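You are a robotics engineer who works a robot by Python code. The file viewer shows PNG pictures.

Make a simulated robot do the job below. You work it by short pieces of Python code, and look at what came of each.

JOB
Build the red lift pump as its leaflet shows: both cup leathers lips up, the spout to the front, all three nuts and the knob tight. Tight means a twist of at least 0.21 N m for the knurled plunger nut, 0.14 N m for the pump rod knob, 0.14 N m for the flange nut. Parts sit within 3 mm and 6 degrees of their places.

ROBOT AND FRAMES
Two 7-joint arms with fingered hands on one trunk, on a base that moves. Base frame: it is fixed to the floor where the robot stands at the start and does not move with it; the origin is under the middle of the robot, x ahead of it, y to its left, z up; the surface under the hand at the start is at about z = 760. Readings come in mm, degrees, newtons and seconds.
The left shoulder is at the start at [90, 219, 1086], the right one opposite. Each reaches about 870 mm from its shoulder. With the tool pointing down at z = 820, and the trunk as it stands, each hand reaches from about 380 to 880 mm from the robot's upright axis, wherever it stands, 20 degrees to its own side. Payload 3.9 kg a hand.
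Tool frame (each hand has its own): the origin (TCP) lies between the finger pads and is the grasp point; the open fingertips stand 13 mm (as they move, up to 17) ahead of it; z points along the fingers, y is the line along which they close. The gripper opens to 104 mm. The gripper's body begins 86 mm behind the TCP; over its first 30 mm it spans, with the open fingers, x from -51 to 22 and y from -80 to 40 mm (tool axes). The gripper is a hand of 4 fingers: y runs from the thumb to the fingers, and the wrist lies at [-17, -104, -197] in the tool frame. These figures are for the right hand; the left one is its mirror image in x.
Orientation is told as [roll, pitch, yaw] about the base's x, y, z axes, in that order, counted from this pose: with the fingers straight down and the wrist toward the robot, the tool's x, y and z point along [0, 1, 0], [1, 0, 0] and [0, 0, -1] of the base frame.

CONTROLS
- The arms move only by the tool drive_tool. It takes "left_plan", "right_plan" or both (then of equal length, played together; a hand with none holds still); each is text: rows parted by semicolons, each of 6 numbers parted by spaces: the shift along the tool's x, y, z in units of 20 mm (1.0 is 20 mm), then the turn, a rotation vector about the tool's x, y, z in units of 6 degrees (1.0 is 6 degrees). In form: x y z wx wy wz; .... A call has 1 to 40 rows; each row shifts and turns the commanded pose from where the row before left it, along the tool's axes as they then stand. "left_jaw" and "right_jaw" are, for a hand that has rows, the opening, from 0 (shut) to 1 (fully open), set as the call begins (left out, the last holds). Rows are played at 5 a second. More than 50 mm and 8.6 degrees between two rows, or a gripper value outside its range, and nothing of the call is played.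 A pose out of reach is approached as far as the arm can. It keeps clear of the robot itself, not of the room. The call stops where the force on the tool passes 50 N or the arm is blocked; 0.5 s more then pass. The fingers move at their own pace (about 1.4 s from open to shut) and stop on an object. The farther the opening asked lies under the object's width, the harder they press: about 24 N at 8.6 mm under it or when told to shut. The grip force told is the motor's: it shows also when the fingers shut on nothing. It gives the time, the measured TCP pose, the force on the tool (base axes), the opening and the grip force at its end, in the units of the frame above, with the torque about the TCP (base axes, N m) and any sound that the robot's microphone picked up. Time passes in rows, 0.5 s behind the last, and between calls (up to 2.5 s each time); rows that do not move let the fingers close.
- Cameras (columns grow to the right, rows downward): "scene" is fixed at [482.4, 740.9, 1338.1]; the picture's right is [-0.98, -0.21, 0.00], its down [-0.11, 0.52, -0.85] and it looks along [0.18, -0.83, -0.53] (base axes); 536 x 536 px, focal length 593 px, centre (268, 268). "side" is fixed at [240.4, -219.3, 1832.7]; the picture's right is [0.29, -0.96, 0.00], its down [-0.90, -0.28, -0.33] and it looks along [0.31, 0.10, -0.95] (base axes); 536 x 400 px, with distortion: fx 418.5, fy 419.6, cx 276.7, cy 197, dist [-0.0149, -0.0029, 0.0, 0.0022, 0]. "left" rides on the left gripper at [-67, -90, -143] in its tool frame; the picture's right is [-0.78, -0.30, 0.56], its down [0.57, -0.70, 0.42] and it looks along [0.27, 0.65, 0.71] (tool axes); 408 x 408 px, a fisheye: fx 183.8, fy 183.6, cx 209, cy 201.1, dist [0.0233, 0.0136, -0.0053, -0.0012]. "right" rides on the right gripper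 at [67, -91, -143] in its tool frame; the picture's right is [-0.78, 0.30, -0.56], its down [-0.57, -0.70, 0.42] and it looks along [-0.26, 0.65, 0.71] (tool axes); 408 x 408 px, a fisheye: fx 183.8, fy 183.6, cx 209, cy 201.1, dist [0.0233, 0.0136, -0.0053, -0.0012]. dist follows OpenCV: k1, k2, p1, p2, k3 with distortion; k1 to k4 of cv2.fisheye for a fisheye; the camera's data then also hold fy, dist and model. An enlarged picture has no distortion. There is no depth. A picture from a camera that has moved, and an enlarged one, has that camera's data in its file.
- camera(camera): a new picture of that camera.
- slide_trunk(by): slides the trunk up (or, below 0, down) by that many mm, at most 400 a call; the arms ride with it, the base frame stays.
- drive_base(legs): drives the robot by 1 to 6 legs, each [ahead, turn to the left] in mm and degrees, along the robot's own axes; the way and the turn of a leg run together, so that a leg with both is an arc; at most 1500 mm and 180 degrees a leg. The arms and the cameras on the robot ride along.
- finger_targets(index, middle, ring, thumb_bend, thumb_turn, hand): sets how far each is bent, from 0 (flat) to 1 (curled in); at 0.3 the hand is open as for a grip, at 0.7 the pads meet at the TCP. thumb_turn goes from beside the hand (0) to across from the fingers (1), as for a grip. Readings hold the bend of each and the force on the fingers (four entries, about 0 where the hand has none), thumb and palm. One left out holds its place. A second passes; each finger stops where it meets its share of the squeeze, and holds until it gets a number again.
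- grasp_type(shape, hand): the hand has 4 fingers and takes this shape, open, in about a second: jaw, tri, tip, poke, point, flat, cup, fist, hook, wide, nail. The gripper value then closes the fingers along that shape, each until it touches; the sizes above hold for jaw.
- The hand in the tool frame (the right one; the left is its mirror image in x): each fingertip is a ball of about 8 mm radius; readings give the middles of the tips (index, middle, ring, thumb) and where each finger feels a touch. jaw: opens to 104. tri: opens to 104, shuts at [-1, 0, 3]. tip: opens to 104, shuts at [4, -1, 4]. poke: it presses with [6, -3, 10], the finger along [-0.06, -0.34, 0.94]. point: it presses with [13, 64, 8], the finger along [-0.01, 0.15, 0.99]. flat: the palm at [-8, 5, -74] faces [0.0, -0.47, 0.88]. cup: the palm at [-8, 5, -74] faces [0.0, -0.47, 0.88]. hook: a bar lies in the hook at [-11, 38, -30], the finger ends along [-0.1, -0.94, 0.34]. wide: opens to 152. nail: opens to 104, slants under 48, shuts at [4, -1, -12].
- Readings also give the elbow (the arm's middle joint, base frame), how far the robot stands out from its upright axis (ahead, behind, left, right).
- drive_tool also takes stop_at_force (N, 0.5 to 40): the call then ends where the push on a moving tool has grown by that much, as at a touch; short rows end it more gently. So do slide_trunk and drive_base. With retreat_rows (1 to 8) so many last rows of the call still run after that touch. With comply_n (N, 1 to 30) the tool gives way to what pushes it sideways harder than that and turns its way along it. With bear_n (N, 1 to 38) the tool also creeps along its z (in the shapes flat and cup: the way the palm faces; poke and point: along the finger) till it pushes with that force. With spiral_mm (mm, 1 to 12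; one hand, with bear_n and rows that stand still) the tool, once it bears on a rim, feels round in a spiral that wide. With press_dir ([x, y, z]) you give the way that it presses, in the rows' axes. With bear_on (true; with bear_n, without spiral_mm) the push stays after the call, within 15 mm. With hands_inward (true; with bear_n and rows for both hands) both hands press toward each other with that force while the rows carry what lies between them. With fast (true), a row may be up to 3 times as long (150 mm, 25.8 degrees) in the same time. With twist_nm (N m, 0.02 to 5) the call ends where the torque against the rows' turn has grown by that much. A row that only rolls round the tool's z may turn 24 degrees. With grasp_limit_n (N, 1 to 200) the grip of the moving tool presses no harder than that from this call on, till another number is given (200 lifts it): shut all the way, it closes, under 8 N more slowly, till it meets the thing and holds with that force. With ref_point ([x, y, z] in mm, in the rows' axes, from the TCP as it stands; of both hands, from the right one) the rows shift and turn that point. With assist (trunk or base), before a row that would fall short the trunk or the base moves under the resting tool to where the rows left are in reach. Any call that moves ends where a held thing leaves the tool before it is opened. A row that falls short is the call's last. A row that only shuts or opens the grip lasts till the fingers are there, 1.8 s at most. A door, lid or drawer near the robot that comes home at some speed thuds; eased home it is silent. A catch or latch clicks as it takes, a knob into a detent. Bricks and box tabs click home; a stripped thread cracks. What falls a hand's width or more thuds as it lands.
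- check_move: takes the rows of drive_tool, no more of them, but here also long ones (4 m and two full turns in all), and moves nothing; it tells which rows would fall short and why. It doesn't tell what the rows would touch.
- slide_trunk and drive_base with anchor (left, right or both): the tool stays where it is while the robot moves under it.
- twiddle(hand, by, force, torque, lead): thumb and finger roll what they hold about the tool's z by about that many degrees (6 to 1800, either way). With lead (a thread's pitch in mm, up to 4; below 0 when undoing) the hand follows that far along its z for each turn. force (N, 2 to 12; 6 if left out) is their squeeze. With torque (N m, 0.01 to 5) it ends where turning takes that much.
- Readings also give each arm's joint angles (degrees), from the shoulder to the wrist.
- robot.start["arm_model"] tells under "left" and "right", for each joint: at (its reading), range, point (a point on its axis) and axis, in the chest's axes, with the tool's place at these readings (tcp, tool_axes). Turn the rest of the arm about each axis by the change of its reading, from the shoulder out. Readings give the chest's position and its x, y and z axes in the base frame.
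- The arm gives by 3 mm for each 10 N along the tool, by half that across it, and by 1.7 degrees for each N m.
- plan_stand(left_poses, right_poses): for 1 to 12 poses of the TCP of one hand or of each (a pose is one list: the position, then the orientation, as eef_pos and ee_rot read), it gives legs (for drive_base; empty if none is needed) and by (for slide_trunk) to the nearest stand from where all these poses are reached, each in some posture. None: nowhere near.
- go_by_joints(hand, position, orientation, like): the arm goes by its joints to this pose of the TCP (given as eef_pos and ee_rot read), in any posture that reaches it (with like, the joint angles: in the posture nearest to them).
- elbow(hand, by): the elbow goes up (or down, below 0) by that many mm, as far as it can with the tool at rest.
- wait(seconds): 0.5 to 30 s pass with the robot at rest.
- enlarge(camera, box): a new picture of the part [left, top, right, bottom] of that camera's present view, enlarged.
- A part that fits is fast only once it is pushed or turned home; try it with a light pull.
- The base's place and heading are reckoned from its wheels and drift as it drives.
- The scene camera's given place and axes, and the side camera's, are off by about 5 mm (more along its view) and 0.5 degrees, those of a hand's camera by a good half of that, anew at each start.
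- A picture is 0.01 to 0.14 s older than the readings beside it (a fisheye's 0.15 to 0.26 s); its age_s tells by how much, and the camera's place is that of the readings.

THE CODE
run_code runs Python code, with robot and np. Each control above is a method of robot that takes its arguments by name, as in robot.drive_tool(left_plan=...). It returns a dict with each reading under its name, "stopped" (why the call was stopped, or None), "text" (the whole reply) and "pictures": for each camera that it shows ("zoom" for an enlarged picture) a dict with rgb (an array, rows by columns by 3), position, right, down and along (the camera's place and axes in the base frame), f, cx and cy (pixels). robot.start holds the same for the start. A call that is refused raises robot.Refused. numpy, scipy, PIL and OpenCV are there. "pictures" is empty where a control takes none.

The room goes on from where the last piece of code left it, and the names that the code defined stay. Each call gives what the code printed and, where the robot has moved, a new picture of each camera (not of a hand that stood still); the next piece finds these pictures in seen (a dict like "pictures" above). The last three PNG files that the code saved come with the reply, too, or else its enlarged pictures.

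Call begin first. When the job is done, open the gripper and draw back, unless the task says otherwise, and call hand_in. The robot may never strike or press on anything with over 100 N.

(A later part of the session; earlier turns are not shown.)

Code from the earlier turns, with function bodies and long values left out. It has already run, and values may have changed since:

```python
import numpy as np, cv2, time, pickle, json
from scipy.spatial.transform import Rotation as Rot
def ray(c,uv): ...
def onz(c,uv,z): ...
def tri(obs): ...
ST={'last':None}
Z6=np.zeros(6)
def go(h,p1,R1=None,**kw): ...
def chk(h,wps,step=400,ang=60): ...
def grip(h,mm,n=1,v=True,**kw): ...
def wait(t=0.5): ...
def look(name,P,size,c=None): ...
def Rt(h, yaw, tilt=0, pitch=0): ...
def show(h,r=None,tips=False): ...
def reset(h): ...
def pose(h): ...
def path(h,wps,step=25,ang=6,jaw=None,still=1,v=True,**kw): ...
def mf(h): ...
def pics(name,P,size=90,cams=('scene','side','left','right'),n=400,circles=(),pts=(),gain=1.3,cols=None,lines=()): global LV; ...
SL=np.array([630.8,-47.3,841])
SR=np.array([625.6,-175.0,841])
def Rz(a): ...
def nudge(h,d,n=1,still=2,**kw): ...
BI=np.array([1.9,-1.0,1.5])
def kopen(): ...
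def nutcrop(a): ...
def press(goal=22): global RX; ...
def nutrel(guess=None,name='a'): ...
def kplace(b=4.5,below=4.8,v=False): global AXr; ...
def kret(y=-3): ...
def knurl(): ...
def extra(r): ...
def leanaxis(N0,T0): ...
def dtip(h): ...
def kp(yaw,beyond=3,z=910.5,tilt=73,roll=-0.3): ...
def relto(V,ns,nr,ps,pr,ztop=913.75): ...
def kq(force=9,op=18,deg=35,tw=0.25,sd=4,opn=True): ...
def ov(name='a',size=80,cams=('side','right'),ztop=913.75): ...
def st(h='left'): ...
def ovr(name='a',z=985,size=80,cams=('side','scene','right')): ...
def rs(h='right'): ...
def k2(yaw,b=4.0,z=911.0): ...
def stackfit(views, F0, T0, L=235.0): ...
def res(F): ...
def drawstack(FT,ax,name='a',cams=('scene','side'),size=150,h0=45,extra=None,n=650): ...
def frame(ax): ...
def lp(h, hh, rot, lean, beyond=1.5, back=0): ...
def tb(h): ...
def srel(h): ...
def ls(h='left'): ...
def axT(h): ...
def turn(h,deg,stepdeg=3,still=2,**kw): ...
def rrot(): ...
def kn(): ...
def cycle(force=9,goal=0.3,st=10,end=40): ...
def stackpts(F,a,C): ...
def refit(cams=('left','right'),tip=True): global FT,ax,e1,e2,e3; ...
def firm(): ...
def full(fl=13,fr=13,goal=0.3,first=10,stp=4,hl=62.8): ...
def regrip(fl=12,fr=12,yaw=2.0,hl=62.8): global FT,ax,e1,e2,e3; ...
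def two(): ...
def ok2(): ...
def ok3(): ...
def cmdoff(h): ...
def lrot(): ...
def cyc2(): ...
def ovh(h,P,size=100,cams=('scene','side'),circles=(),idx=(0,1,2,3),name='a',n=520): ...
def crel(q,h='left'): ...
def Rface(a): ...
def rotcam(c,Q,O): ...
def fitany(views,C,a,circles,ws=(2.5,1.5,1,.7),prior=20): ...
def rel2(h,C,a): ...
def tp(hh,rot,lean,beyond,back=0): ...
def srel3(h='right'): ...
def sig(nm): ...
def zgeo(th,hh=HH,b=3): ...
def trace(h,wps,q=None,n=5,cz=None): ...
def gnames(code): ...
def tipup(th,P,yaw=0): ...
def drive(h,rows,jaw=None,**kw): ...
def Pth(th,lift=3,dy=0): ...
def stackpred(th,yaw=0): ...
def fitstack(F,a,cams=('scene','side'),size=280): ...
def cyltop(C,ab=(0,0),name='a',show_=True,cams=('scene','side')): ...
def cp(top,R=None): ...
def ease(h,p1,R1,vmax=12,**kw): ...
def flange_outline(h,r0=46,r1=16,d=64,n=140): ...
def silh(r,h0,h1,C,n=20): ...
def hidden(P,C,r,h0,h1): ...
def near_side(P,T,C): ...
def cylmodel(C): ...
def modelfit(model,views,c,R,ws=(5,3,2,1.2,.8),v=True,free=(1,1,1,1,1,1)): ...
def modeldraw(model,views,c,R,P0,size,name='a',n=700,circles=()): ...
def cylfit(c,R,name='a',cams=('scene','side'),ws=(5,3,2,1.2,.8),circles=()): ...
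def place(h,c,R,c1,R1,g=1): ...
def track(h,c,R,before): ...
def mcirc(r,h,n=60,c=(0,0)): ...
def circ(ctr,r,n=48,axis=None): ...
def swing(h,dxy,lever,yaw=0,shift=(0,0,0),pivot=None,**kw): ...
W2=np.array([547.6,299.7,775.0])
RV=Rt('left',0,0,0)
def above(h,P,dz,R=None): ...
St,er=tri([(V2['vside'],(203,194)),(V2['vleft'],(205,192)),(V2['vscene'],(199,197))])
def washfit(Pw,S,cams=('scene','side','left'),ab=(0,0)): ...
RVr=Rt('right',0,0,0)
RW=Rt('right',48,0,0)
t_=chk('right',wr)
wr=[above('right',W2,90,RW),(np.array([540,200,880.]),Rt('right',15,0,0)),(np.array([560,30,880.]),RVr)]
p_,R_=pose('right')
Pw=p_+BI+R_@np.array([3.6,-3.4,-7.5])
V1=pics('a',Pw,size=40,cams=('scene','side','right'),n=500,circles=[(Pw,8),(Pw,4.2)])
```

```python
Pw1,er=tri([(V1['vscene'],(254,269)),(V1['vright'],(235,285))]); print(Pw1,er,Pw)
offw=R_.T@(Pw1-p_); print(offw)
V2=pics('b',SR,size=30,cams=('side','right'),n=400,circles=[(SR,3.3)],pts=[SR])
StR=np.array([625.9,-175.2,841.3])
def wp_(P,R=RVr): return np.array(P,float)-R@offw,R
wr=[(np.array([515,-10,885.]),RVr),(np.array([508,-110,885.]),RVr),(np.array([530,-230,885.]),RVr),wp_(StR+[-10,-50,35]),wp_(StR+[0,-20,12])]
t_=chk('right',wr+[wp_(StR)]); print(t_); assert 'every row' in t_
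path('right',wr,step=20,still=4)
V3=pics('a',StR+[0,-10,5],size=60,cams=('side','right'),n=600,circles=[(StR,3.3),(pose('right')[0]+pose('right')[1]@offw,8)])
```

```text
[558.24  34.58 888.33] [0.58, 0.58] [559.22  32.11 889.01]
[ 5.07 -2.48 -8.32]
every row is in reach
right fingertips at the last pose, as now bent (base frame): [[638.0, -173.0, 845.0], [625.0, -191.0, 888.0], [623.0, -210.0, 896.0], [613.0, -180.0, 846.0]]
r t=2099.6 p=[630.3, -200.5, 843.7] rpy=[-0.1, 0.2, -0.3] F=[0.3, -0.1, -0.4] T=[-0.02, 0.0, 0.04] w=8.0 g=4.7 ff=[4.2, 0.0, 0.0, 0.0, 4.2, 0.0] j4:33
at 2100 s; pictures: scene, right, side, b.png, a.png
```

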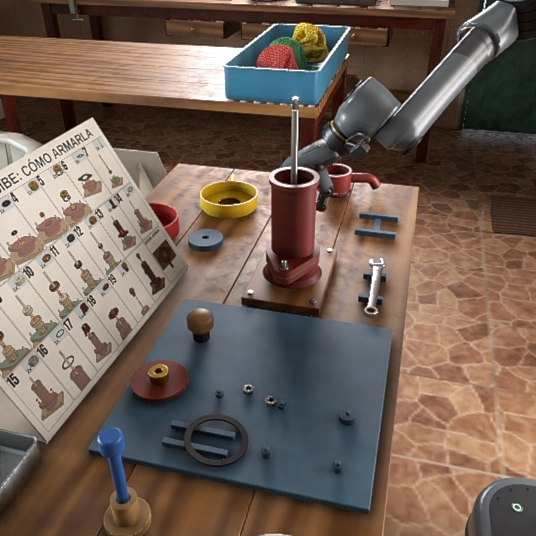

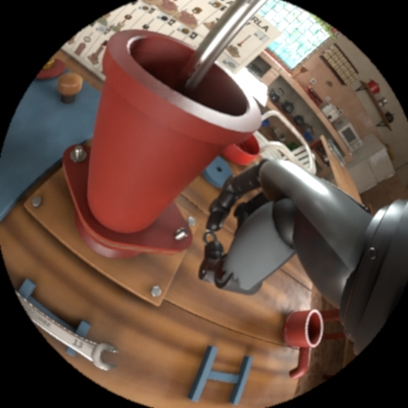

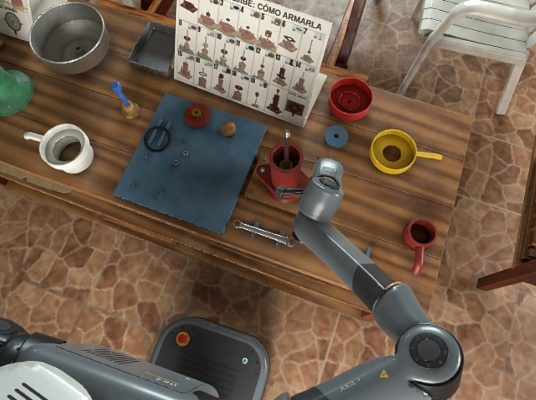

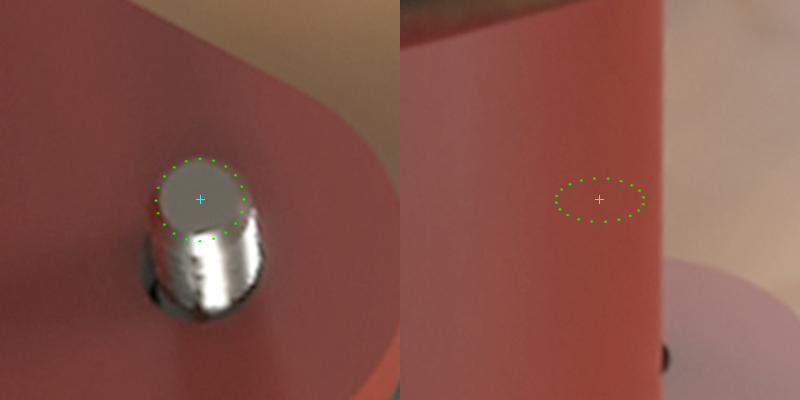

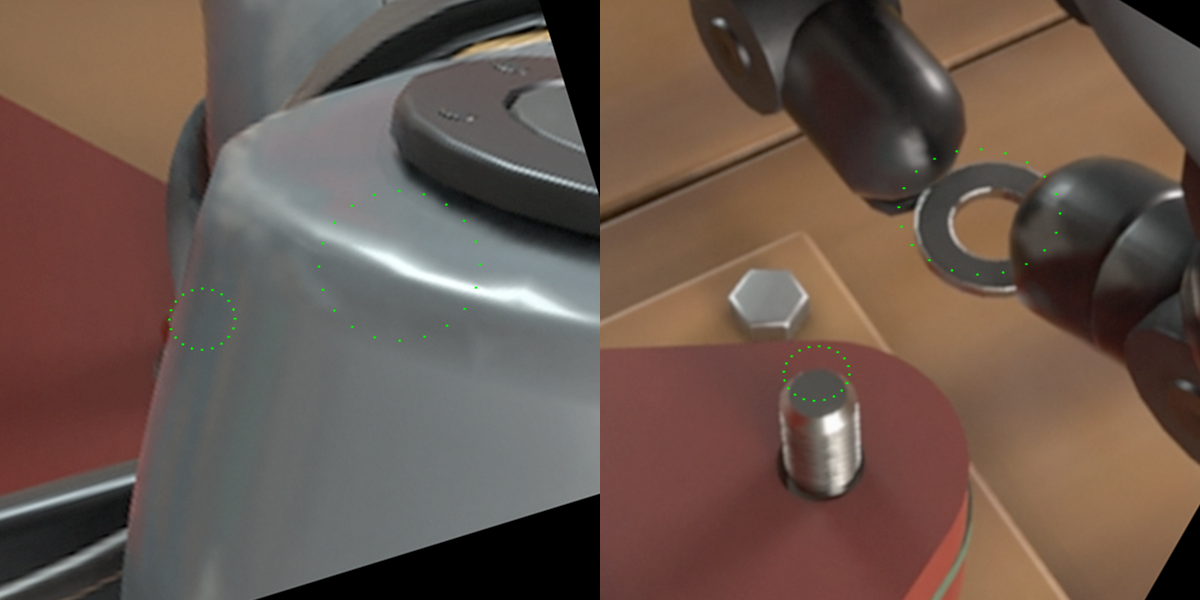

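```python
StR=onz(V2['vside'],(201,196),841.3); print(StR)
def corrected_ray(v,uv,uv_ref,Pref):
    a=ray(v,uv_ref); a/=np.linalg.norm(a); b=Pref-v['position']; b/=np.linalg.norm(b)
    d=Rot.align_vectors([b],[a])[0].apply(ray(v,uv)); return v['position'],d/np.linalg.norm(d)
def meet(rays):
    A=sum(np.eye(3)-np.outer(d,d) for o,d in rays); b=sum((np.eye(3)-np.outer(d,d))@o for o,d in rays); X=np.linalg.solve(A,b)
    return X,[round(float(np.linalg.norm(np.cross(X-o,d))),2) for o,d in rays]
p2,R2=pose('right'); Q=R2@R_.T
d=ray(V1['vscene'],(254,269)); d=Q@d/np.linalg.norm(d); o=p2+Q@(V1['vscene']['position']-p_)
X,er=meet([(o,d),corrected_ray(V3['vright'],(394,226),(219,394),StR)]); print(X,er,p2+R2@offw)
offw=R2.T@(X-p2); print(offw)
path('right',[wp_(StR+[0,0,10]),wp_(StR+[0,0,4])],step=5,still=4,stop_at_force=2)
V3=pics('a',StR+[0,0,2],size=36,cams=('side','right'),n=600,circles=[(StR,3.2),(pose('right')[0]+pose('right')[1]@offw,4.3)]); print(pose('right')[0]+pose('right')[1]@offw-StR)
```

```text
[ 625.8  -175.09  841.3 ]
[ 627.45 -197.1   851.79] [0.18, 0.18] [ 626.99 -195.32  852.59]
[ 3.29 -2.01 -7.52]
r t=2102.0 p=[626.1, -177.4, 837.6] rpy=[-0.1, -0.3, 0.0] F=[-0.5, 0.5, -0.4] T=[0.01, 0.01, -0.02] w=7.6 g=5.0 ff=[4.2, 0.1, 0.0, 0.0, 4.3, 0.0] j4:34
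[-0.69  0.39  3.92]
at 2102 s; pictures: scene, right, side, a.png
```

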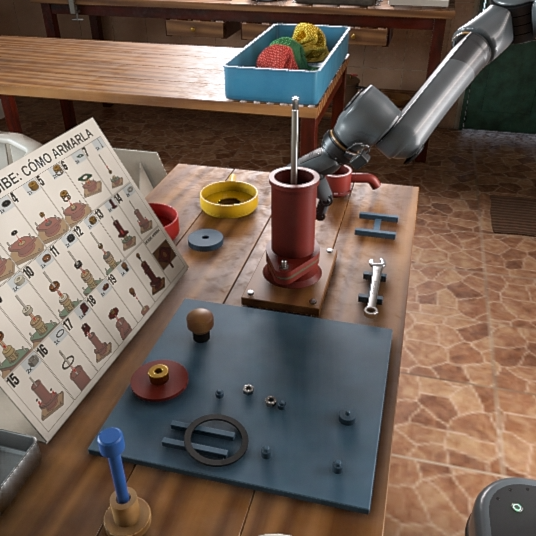

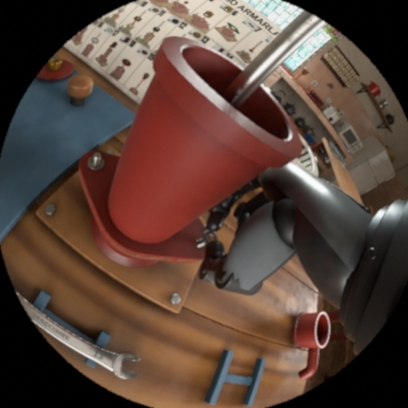

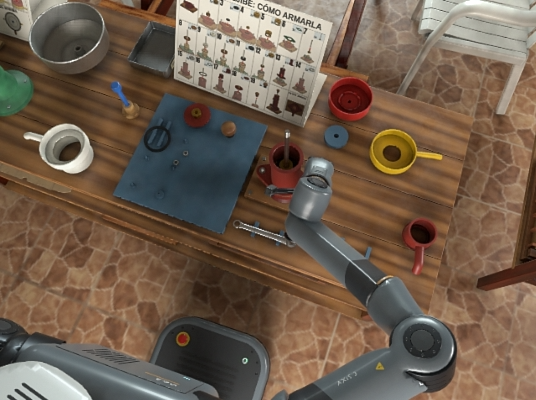

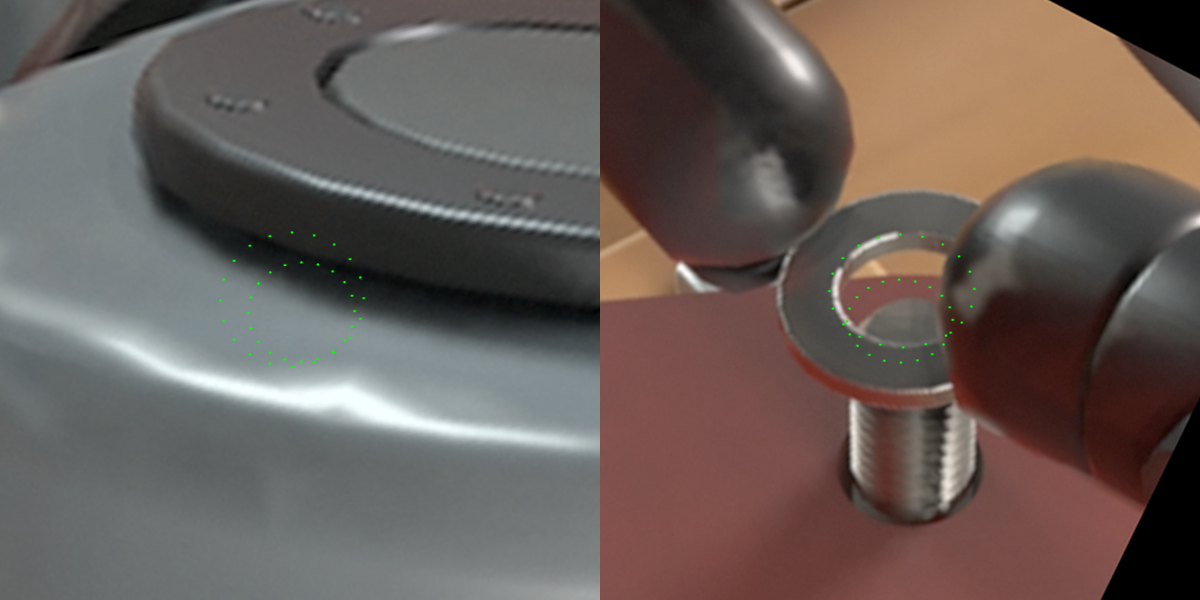

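```python
o,d=corrected_ray(V3['vright'],(305,290),(312,337),StR); X=o+d*(845.2-o[2])/d[2]; print(X-StR)
nudge('right',np.r_[-(X-StR)[:2],-.5],still=2)
r=nudge('right',(0,0,-7),n=7,still=2,stop_at_force=1.5); show('right',tips=True)
V3=pics('a',StR,size=36,cams=('right',),n=600)
```

```text
[0.64 0.04 3.9 ]
  >> stopped in row 7 (right hand): the force on the tool changed by as much as was asked; the commanded pose now lies on the row's line, as far along as the tool got
r t=2104.6 p=[625.9, -179.7, 832.9] rpy=[-0.1, -0.3, 0.0] F=[1.0, 0.6, 0.3] T=[-0.02, -0.04, -0.02] w=7.9 g=5.1 ff=[5.5, 0.0, 0.0, 0.1, 4.3, 0.0] j4:34 STOP=stopped in row 7 (right hand): the force on the tool changed by as much as was asked; the commanded pose now lies on the row's line, as far along as the tool got
   tips=[[8.4, 9.4, -12.4], [-11.3, -1.8, -55.8], [-30.5, -4.9, -62.8], [0.3, -15.0, -12.8]] bend=[0.75, 1.0, 1.0, 0.5, 1.0]
at 2105 s; pictures: scene, right, side, a.png
```

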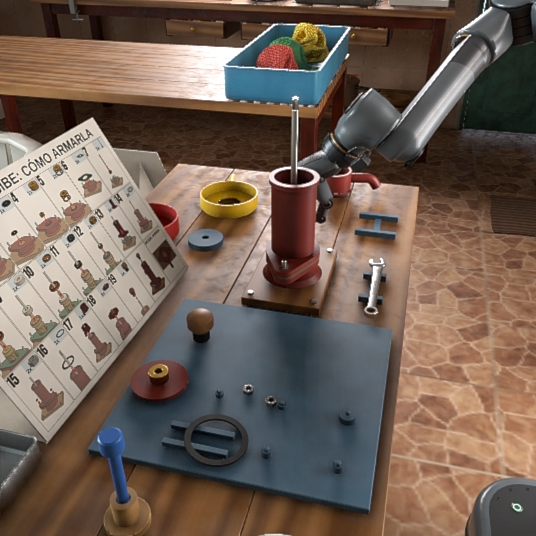

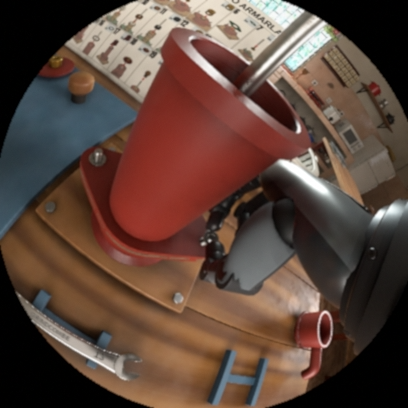

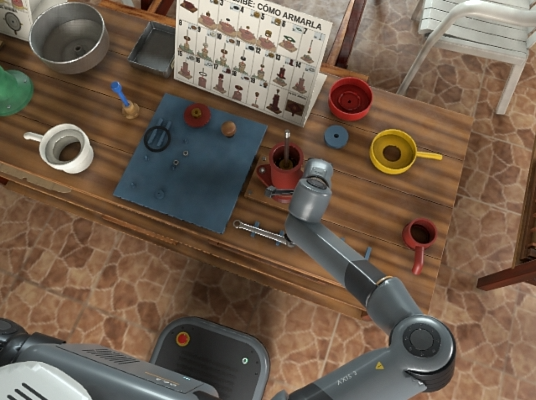

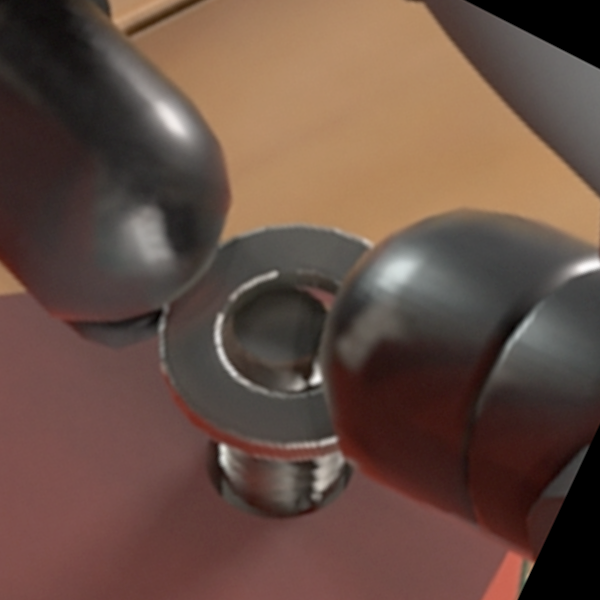

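```python
r=nudge('right',(.5,.8,-6),n=6,still=2,stop_at_force=2.5); show('right',tips=True)
V3=pics('a',StR,size=36,cams=('right',),n=600)
```

```text
>> stopped in row 4 (right hand): the force on the tool changed by as much as was asked; the commanded pose now lies on the row's line, as far along as the tool got
r t=2106.0 p=[625.9, -177.8, 832.0] rpy=[-0.1, -0.3, 0.0] F=[1.3, -0.8, 1.7] T=[-0.03, -0.01, -0.01] w=7.9 g=5.8 ff=[6.6, 0.1, 0.0, 0.0, 3.8, 0.1] j4:34 STOP=stopped in row 4 (right hand): the force on the tool changed by as much as was asked; the commanded pose now lies on the row's line, as far along as the tool got
   tips=[[8.4, 9.4, -12.4], [-11.3, -1.8, -55.8], [-30.5, -4.9, -62.8], [0.3, -15.0, -12.8]] bend=[0.75, 1.0, 1.0, 0.5, 1.0]
at 2106 s; pictures: scene, side, a.png
```

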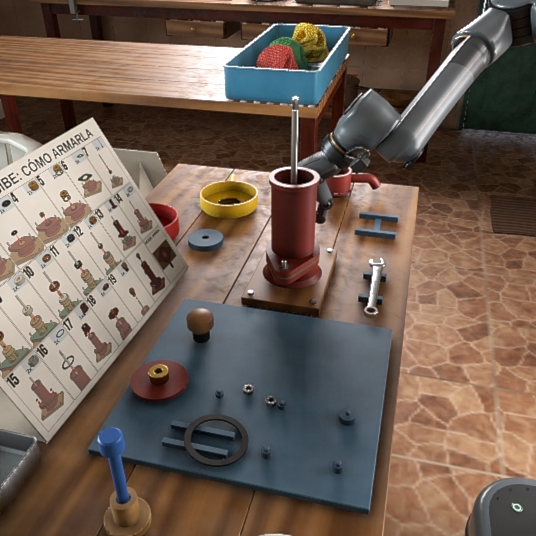

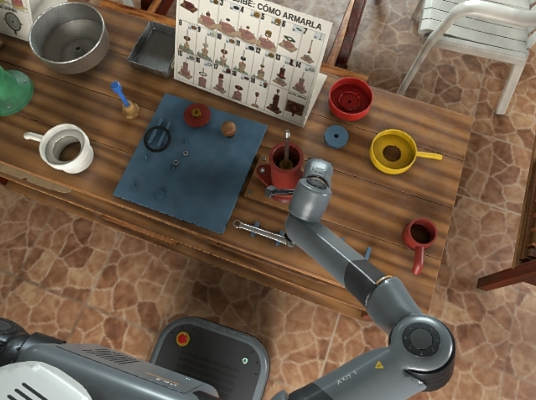

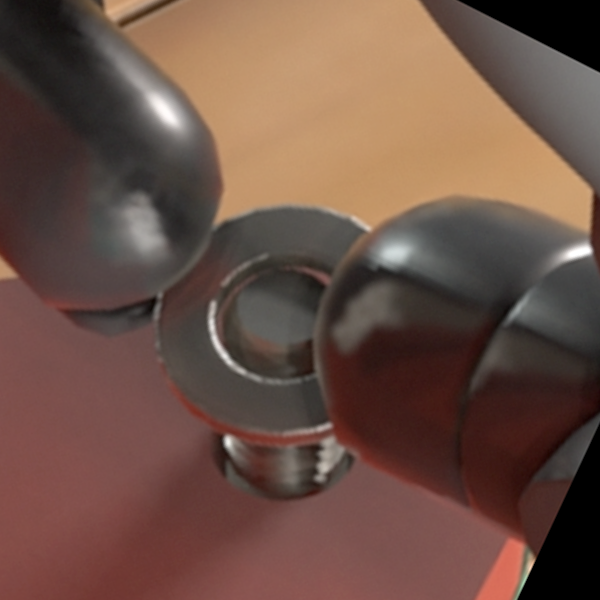

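```python
r=nudge('right',(1.2,-.3,0),n=2,still=3); show('right'); print(mf('right'))
r=nudge('right',(0,0,-4),n=4,still=3,stop_at_force=2.5); show('right',tips=True); print(mf('right'))
V3=pics('a',StR,size=36,cams=('right',),n=600)
```

```text
r t=2107.1 p=[627.7, -178.7, 831.8] rpy=[-0.1, -0.3, 0.0] F=[1.1, -0.5, -0.4] T=[0.03, -0.02, -0.01] w=6.5 g=5.1 ff=[6.3, 0.1, 0.1, 0.1, 4.4, 0.0] j4:34
[0.55, -0.08, 0.21]
r t=2108.7 p=[627.7, -179.1, 827.9] rpy=[-0.1, -0.3, 0.0] F=[2.4, -0.1, 0.6] T=[0.01, 0.04, 0.01] w=6.4 g=5.3 ff=[7.2, 0.1, 0.1, 0.0, 4.2, 0.0] j4:34
   tips=[[8.3, 7.7, -11.1], [-11.3, -1.8, -55.8], [-30.5, -4.9, -62.8], [-0.2, -16.1, -12.9]] bend=[0.75, 1.0, 1.0, 0.5, 1.0]
[1.46, 0.19, 0.85]
at 2109 s; pictures: scene, right, side, a.png
```

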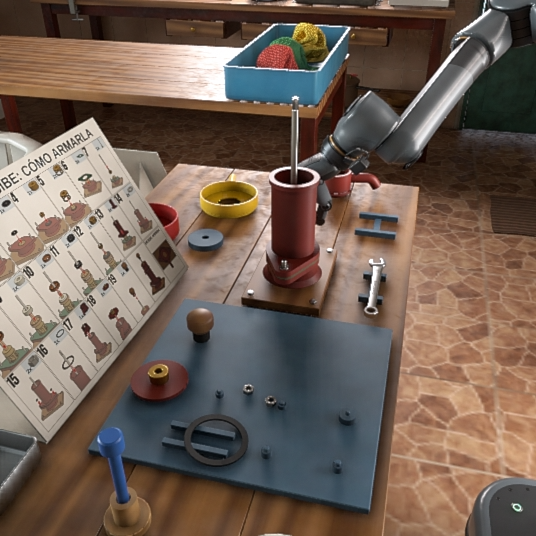

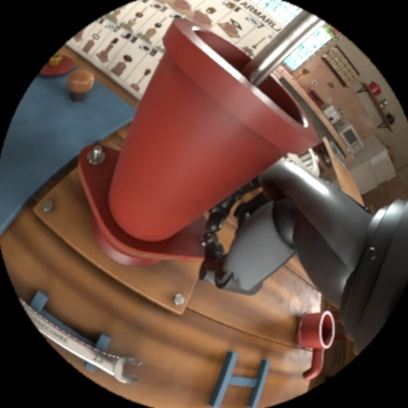

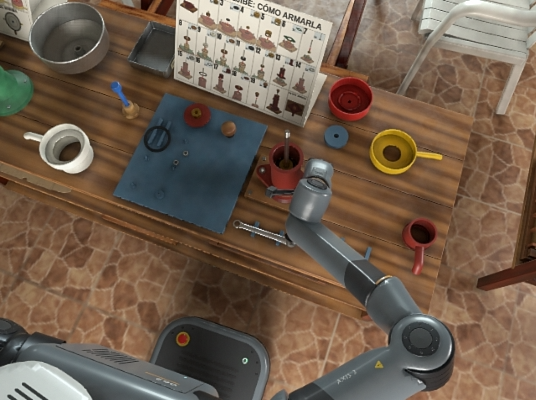

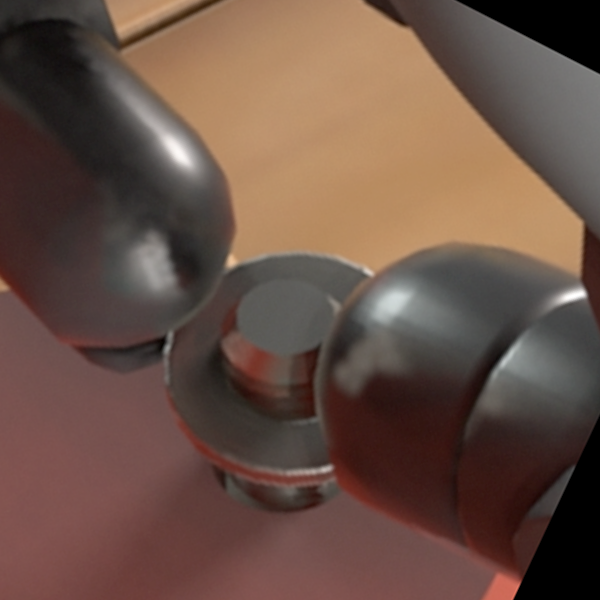

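```python
r=nudge('right',(1,0,-4),n=4,still=1,stop_at_force=2.5); show('right')
grip('right',24,n=4); reset('right')
p_,R_=pose('right')
path('right',[(p_+[0,-1,22],R_),(p_+[0,-50,40],R_),(p_+[-20,-100,60],R_)],step=12)
V1=pics('a',StR-[0,0,8],size=40,cams=('side','right'),n=500)
```

```text
r t=2109.9 p=[627.4, -178.3, 823.9] rpy=[-0.1, -0.3, 0.0] F=[-0.4, 0.5, 0.3] T=[0.01, 0.01, -0.01] w=6.3 g=5.0 ff=[6.2, 0.1, 0.0, 0.1, 4.7, 0.0] j4:35
r t=2111.7 p=[627.5, -178.2, 823.8] rpy=[-0.1, -0.3, 0.0] F=[0.7, -0.1, -0.2] T=[-0.02, -0.02, -0.01] w=23.9 g=0.2 ff=[0.0, 0.0, 0.1, 0.0, 0.1, 0.0] j4:35
   tips=[[8.7, 19.3, -11.0], [-11.5, -2.7, -46.3], [-30.9, -7.7, -54.2], [1.2, -21.0, -13.4]] bend=[0.71, 0.93, 0.95, 0.5, 1.0]
r t=2114.5 p=[609.0, -278.4, 884.8] rpy=[0.0, -0.3, 0.1] F=[0.2, 0.2, 0.9] T=[-0.01, -0.04, 0.0] w=23.9 g=0.1 ff=[0.1, 0.0, 0.0, 0.1, 0.1, 0.0] j4:27
at 2115 s; pictures: scene, right, side, a.png
```

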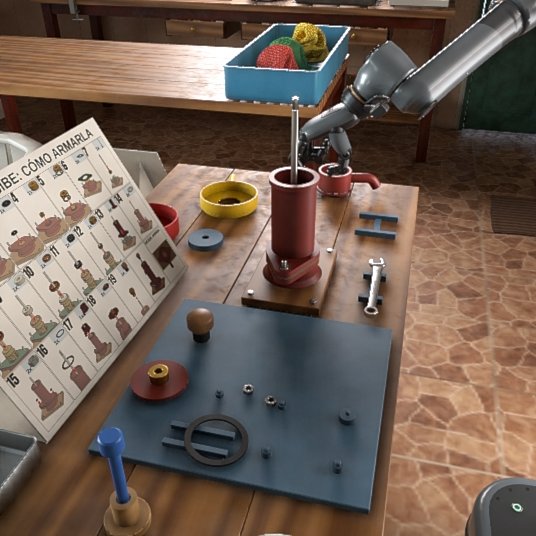

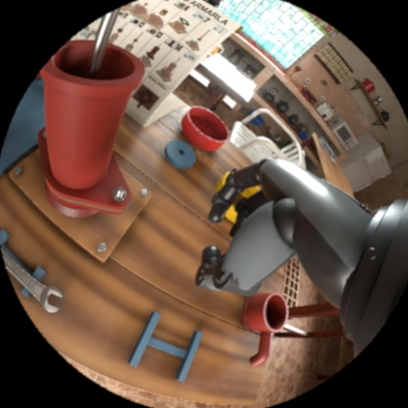

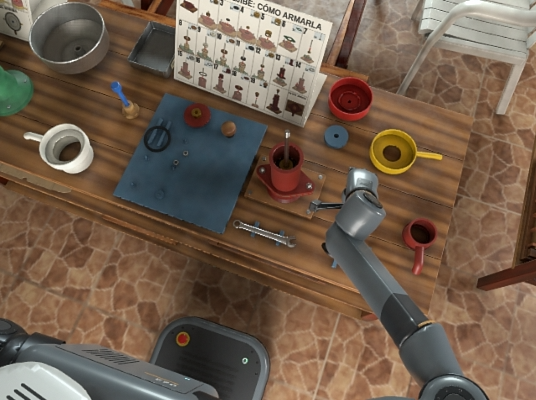

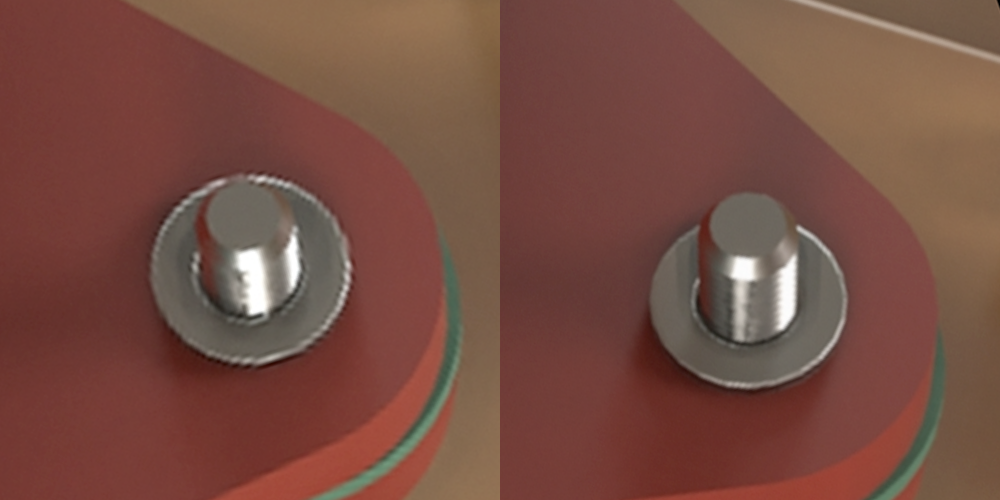

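```python
N1=np.array([634.9,181.6,780.]); N2=np.array([601.7,195.8,780.])
RN=Rt('left',25,0,0); reset('left')
wl=[(np.array([520,520,980.]),Rt('left',35,0,0)),(np.array([610,300,930.]),RN),above('left',N1,60,RN),above('left',N1,8,RN)]
t_=chk('left',wl+[above('left',N1,-8,RN)]); print(t_); assert 'every row' in t_
path('left',wl[:3],step=30); grip('left',23,n=1,v=False,grasp_limit_n=5); print(ST['last']['left_joint angles'])
go('left',*wl[3],step=10,stop_at_force=3,still=3)
p_,R_=pose('left'); print(p_-wl[3][0])
nudge('left',np.r_[(wl[3][0]-p_)[:2],-9],n=3,still=2,stop_at_force=2); print(pose('left')[0]-wl[3][0])
ovh('left',N1,size=80,cams=('scene','side','left'),circles=[(N1,6.5)],idx=(0,3))
```

```text
every row is in reach
left fingertips at the last pose, as now bent (base frame): [[654.0, 187.0, 780.0], [625.0, 196.0, 814.0], [614.0, 212.0, 822.0], [614.0, 179.0, 781.0]]
l t=2119.9 p=[633.4, 187.9, 835.2] rpy=[-0.2, 0.0, 25.2] F=[0.0, -0.3, -0.3] T=[0.0, 0.01, 0.03] w=23.9 g=0.1 ff=[0.0, 0.0, 0.0, 0.0, 0.0, 0.0] j6:31
[45.4, 50.5, -55.4, 104.2, 28.8, -84.0, 84.1]
l t=2123.2 p=[631.0, 187.6, 783.0] rpy=[-0.2, 0.0, 25.2] F=[0.0, -0.6, -0.2] T=[0.01, 0.0, 0.01] w=24.1 g=0.1 ff=[0.1, 0.0, 0.0, 0.0, 0.0, 0.0] j6:36
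[-0.42  0.08  0.22]
[ 0.13  0.07 -8.85]
at 2125 s; pictures: scene, left, side, a.png
```

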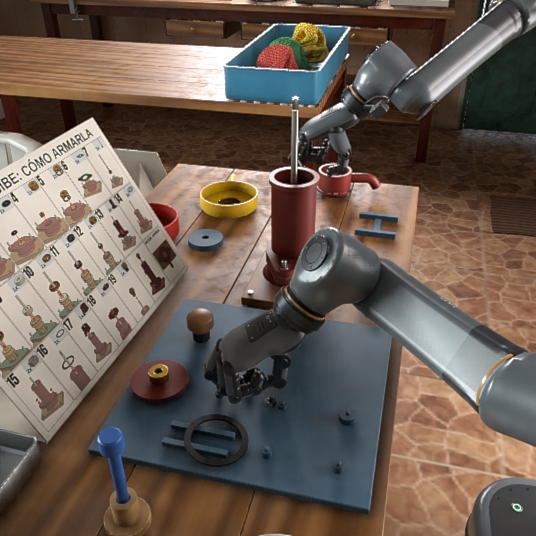

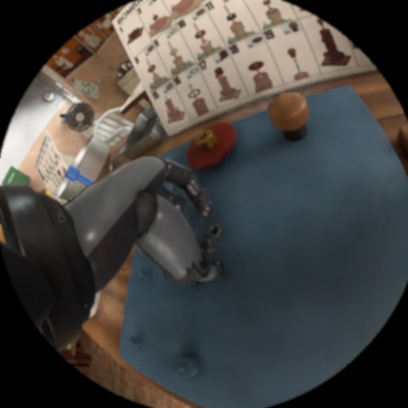

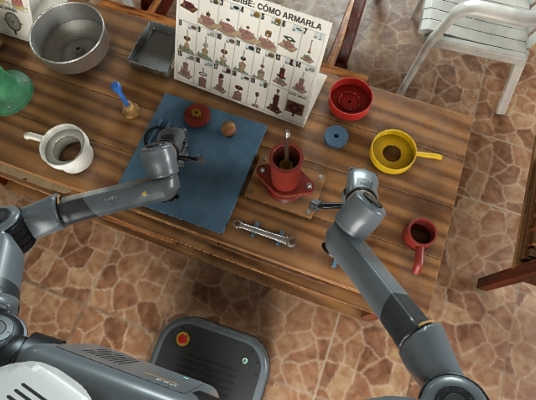

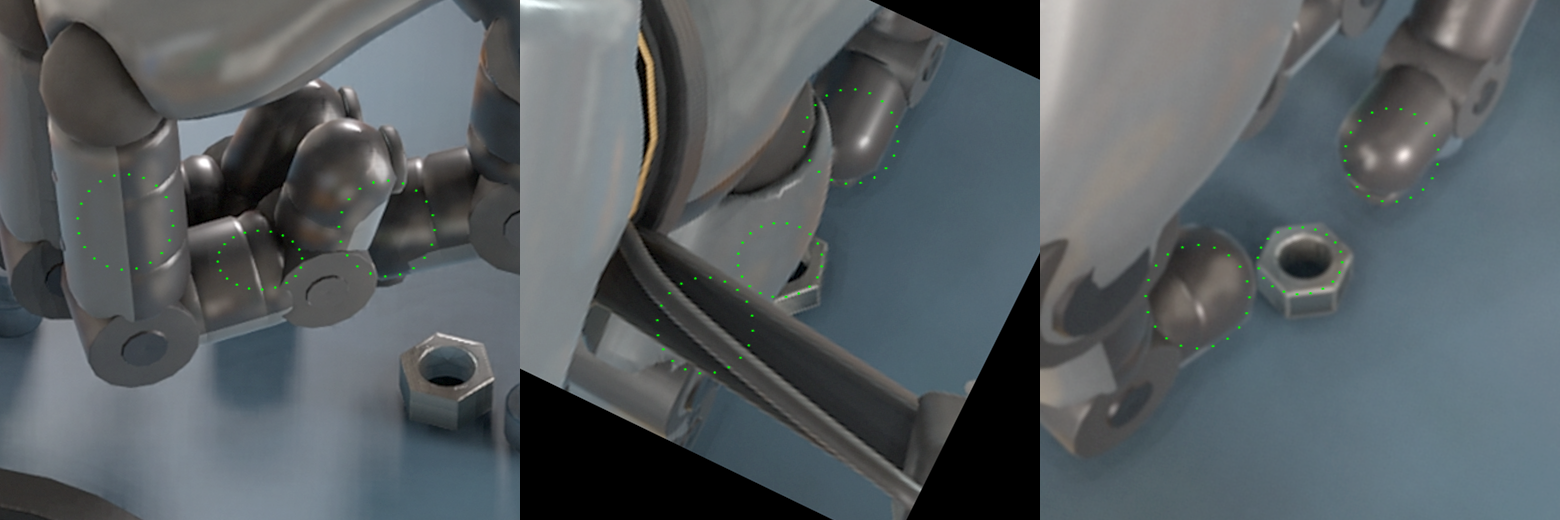

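```python
r=drive('left',[Z6]*10,bear_n=3); show('left',tips=True)
r=drive('left',[Z6]*10,jaw=0,bear_n=3,grasp_limit_n=5); show('left',tips=True); print(ST['last'].get('left_touch'))
reset('left'); nudge('left',(0,0,24),n=3,still=3); show('left',tips=True); print(ST['last'].get('left_touch'))
assert ST['last']['left_gripper_width']>3 and ST['last']['left_finger forces'][4]>2
w_=[above('left',N1,90,RN),above('left',SL+[0,80,0],39,RV),above('left',SL+[0,25,0],14,RV)]
assert 'every row' in chk('left',w_)
path('left',w_,step=20,still=4); show('left',tips=True); print(ST['last'].get('left_touch'))
p_,R_=pose('left'); Pw=p_+BI+R_@np.array([-3.6,-2.7,-12])
V1=pics('a',Pw,size=40,cams=('scene','side','left'),n=500,circles=[(Pw,6.5),(Pw,4.2)])
```

```text
l t=2126.7 p=[632.6, 187.9, 771.9] rpy=[-0.3, -0.3, 25.2] F=[-0.3, 0.2, 2.2] T=[0.01, -0.11, -0.03] w=22.4 g=0.1 ff=[2.3, 0.0, 0.1, 0.0, 0.0, 0.0] j6:37
   tips=[[-9.1, 18.0, -10.5], [11.4, -2.8, -46.1], [29.8, -6.3, -54.0], [0.3, -20.0, -13.2]] bend=[0.72, 0.93, 0.95, 0.5, 1.0]
l t=2130.3 p=[632.0, 186.4, 771.3] rpy=[-0.3, -0.1, 25.2] F=[-1.2, -0.4, 2.6] T=[-0.04, 0.0, -0.02] w=5.6 g=4.8 ff=[5.5, 0.0, 0.0, 0.0, 5.9, 0.0] j6:37
   tips=[[-8.2, 7.2, -10.9], [11.0, -2.6, -54.9], [30.0, -6.1, -62.1], [0.0, -16.3, -13.4]] bend=[0.75, 0.99, 1.0, 0.5, 1.0]
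[[-3.9, 1.7, -5.1], None, None, [-2.8, -10.6, -5.5]]
l t=2131.6 p=[631.6, 186.5, 791.7] rpy=[-0.2, 0.0, 25.2] F=[0.6, 0.7, 0.5] T=[0.01, -0.02, -0.06] w=5.5 g=5.1 ff=[4.5, 0.0, 0.0, 0.0, 4.7, 0.0] j6:35
   tips=[[-8.2, 7.2, -10.9], [11.0, -2.6, -54.9], [30.0, -6.1, -62.1], [0.0, -16.3, -13.4]] bend=[0.75, 0.99, 1.0, 0.5, 1.0]
[[-4.2, 1.5, -5.1], None, None, [-3.5, -11.4, -5.5]]
l t=2135.7 p=[629.0, -15.9, 847.6] rpy=[0.2, 0.1, -0.2] F=[0.2, -0.5, -1.2] T=[0.0, 0.02, 0.01] w=5.5 g=5.5 ff=[4.4, 0.0, 0.1, 0.0, 4.5, 0.0] j6:35
l t=2135.7 p=[629.0, -15.9, 847.6] rpy=[0.2, 0.1, -0.2] F=[0.2, -0.5, -1.2] T=[0.0, 0.02, 0.01] w=5.5 g=5.5 ff=[4.4, 0.0, 0.1, 0.0, 4.5, 0.0] j6:35
   tips=[[-8.2, 7.2, -10.9], [11.0, -2.6, -54.9], [30.0, -6.1, -62.1], [0.0, -16.3, -13.4]] bend=[0.75, 0.99, 1.0, 0.5, 1.0]
[[-3.2, 2.3, -5.4], None, None, [-2.3, -11.0, -6.1]]
at 2136 s; pictures: scene, left, side, a.png
```

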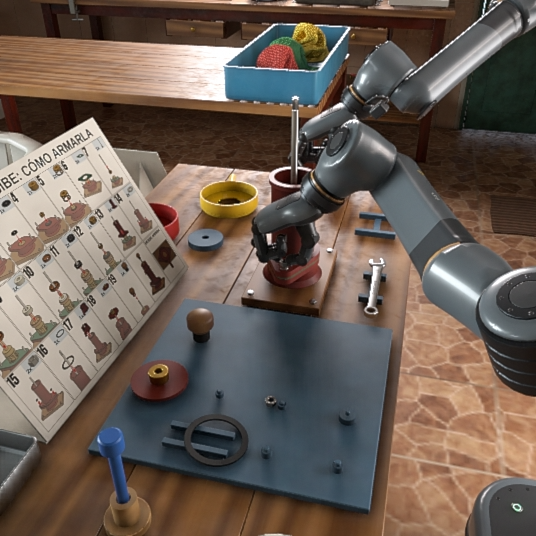

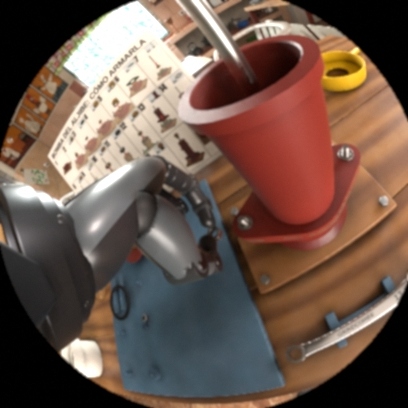

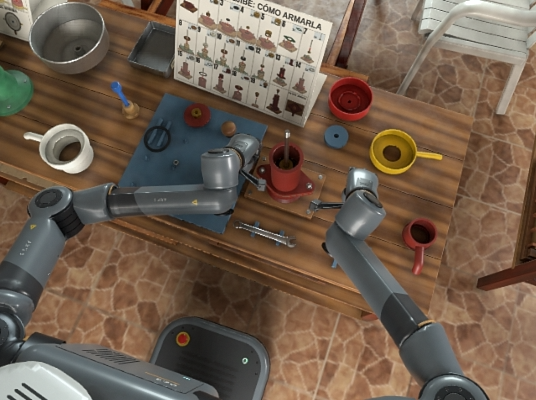

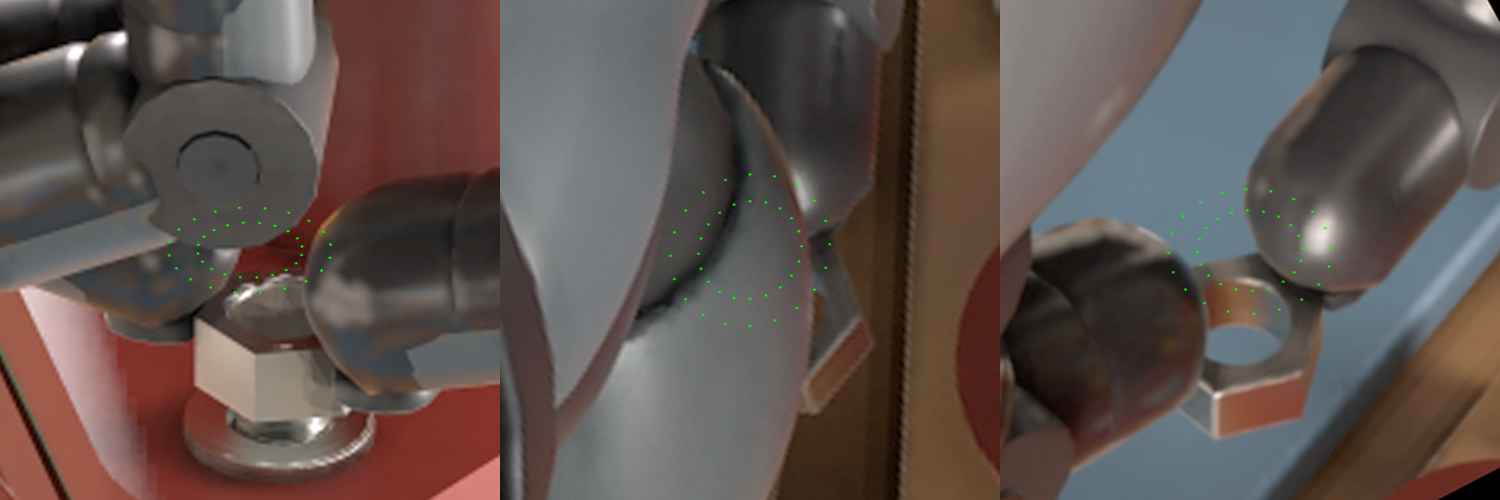

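```python
Pn1,er=tri([(V1['vscene'],(275,311)),(V1['vleft'],(243,321))]); print(Pn1,er)
def nutmodel(C,H=6.5,Rr=7.45):
    Vx=np.array([[Rr*np.cos(a),Rr*np.sin(a),0] for a in np.radians(np.arange(0,361,60))]); P=[];T=[]
    vis=[]
    for i in range(6):
        a,b=Vx[i],Vx[i+1]; t=(b-a)/np.linalg.norm(b-a); n=np.array([t[1],-t[0],0]); v_=(C-(a+b)/2)@n>0; vis.append(v_)
        for s in np.linspace(.12,.88,7):
            P.append(a+(b-a)*s); T.append(t)
            if v_: P.append(a+(b-a)*s-[0,0,H]); T.append(t)
    for i in range(6):
        if vis[i] or vis[i-1]:
            for s in np.linspace(.15,.85,6): P.append(Vx[i]-[0,0,H*s]); T.append(np.array([0,0,1.]))
    c=mcirc(4.1,0,24); return np.vstack([P,c[0]]),np.vstack([T,c[1]])
va=onz(V1['vleft'],(213,393),Pn1[2])-Pn1; yw=np.degrees(np.arctan2(va[1],va[0])); print(yw)
cn,Rn_=modelfit(nutmodel,[V1['scene'],V1['side'],V1['left']],Pn1,Rz(yw),ws=(1.2,.8,.6))
modeldraw(nutmodel,[V1['scene'],V1['side'],V1['left']],cn,Rn_,cn,36,n=500)
print(R_.T@(cn-p_-BI))
```

```text
[626.6  -21.61 855.8 ] [0.21, 0.21]
-165.14716421503024
fit c [626.05 -21.58 856.17] tilt(dx,dy deg) [ 1.11 -2.35] yaw -158.07 n 292 med 0.1
[-4.4  -5.3  -6.22]
at 2136 s; pictures: a.png
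```

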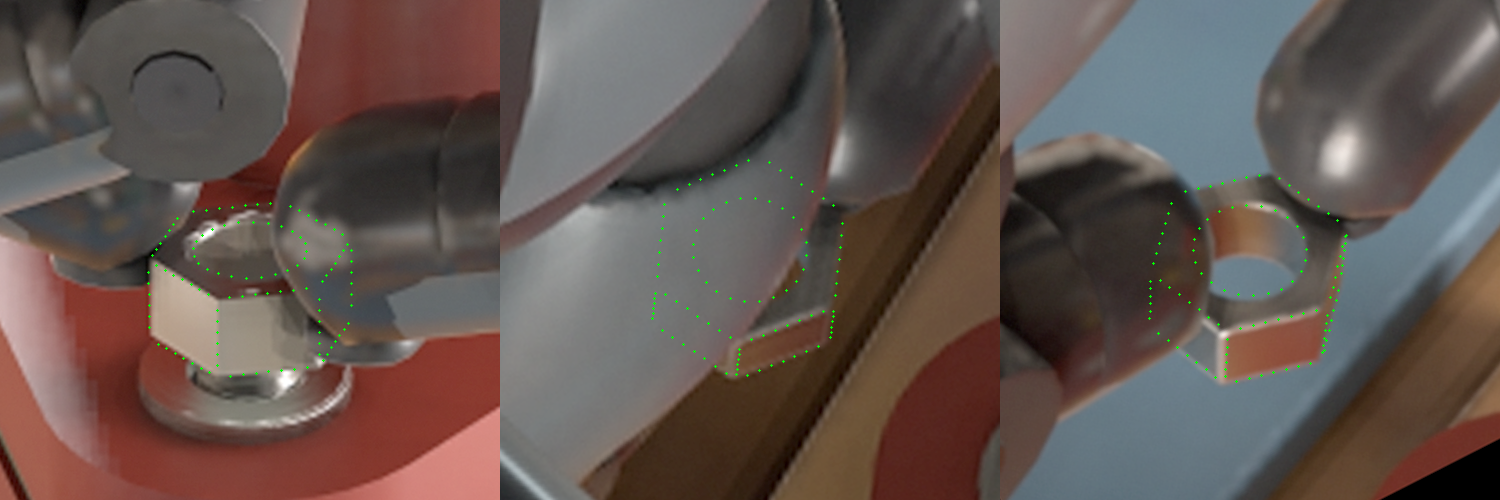

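```python
def nutfit(c,R,cams,S=None,name='a'):
    Vs=[look(k,c,50) for k in cams]
    c,R=modelfit(nutmodel,Vs,c,R,ws=(1.5,1,.7,.5)); modeldraw(nutmodel,Vs,c,R,c-[0,0,4],36,name=name,n=500,circles=[] if S is None else [(S,3.1),(S-[0,0,11.4],4)])
    if S is not None: print('bottom off',(c-R[:,2]*6.5-S).round(2))
    return c,R
def yawof(R): return np.degrees(np.arctan2(R[1,0],R[0,0]))
bf=pose('left'); pn,Rn=place('left',cn,Rn_,np.r_[St[:2],850],Rz(yawof(Rn_)))
path('left',[(pn+[0,0,5],Rn),(pn,Rn)],step=5,still=4,stop_at_force=2)
cn,Rn_=nutfit(*track('left',cn,Rn_,bf),('scene','side','left'),St)
```

```text
l t=2138.1 p=[633.9, -42.5, 840.4] rpy=[-2.0, -0.8, -0.2] F=[-0.1, 0.0, -0.7] T=[-0.01, 0.01, 0.02] w=5.5 g=4.9 ff=[4.3, 0.1, 0.0, 0.1, 4.5, 0.0] j6:38
fit c [630.92 -48.24 849.9 ] tilt(dx,dy deg) [-1.28 -0.56] yaw -158.27 n 291 med 0.08
bottom off [-0.08 -0.66  2.13]
at 2138 s; pictures: scene, left, side, a.png
```

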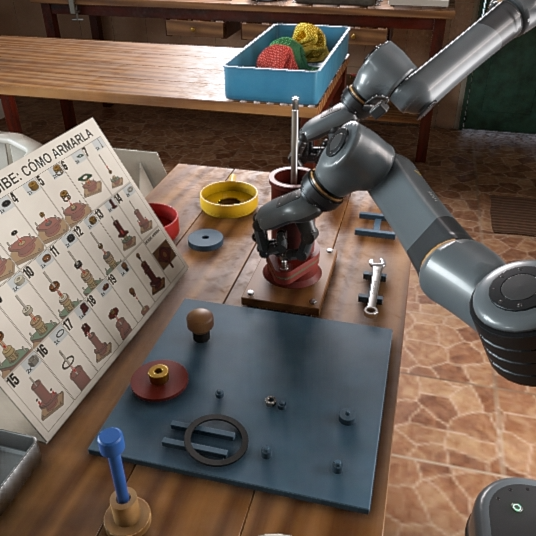

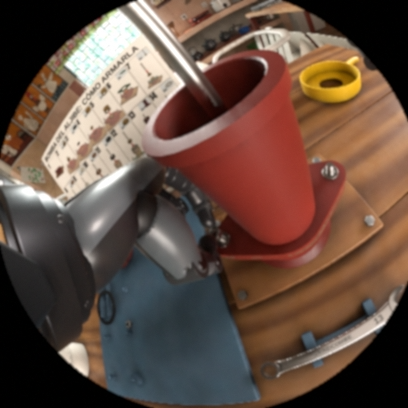

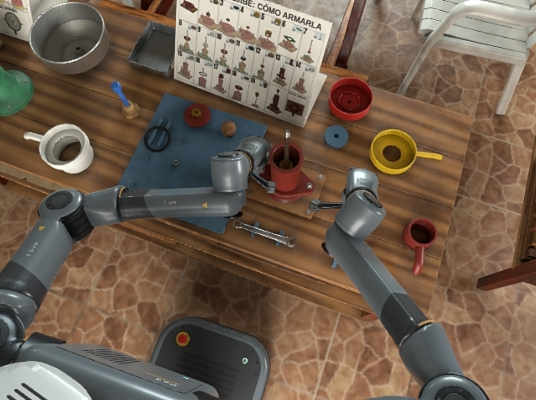

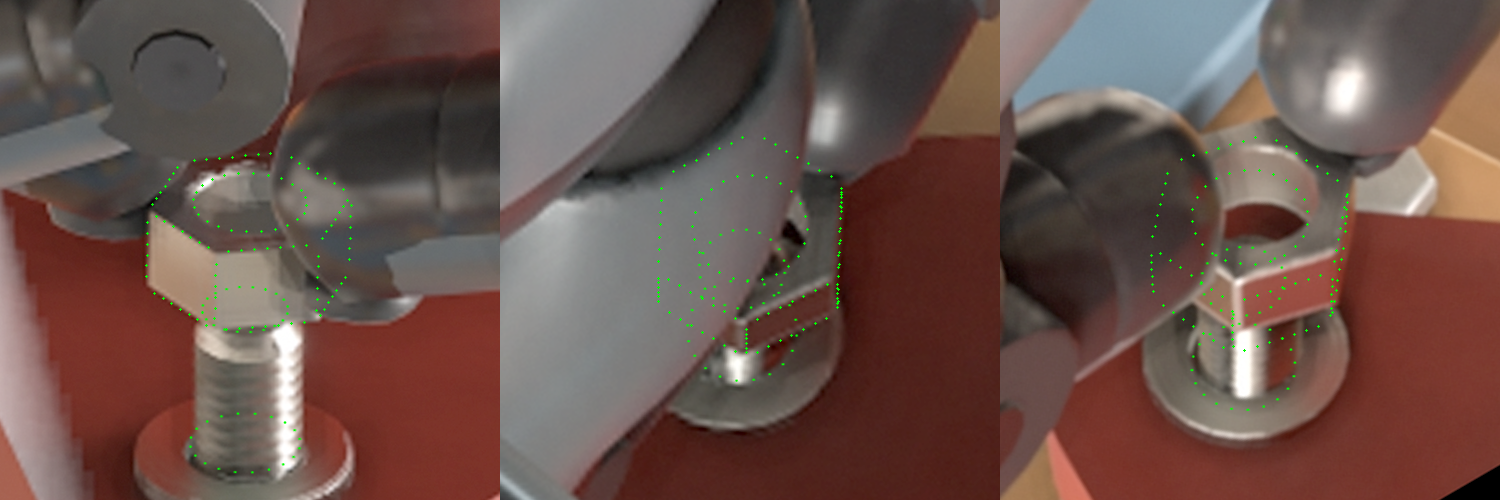

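```python
bf=pose('left')
nudge('left',(0,.5,-.5),still=2)
r=nudge('left',(0,0,-5),n=7,still=2,stop_at_force=1.5); show('left',tips=True); wait(.5); print(mf('left'))
cn,Rn_=nutfit(*track('left',cn,Rn_,bf),('scene','side'),St); V1=pics('b',St,size=36,cams=('left',),n=500)
```

```text
l t=2140.8 p=[635.5, -41.8, 834.6] rpy=[-2.0, -0.8, -0.2] F=[0.6, 0.1, 0.1] T=[-0.01, -0.02, 0.0] w=5.5 g=4.6 ff=[4.5, 0.1, 0.0, 0.1, 4.5, 0.0] j6:38
   tips=[[-8.2, 7.2, -10.9], [11.0, -2.6, -54.9], [30.0, -6.1, -62.1], [0.0, -16.3, -13.4]] bend=[0.75, 0.99, 1.0, 0.5, 1.0]
[-0.22, 0.05, -0.03]
fit c [631.25 -47.58 844.6 ] tilt(dx,dy deg) [-1.7 -0.6] yaw -157.56 n 190 med 0.08
bottom off [ 0.3   0.01 -3.17]
at 2141 s; pictures: scene, left, side, a.png, b.png
```

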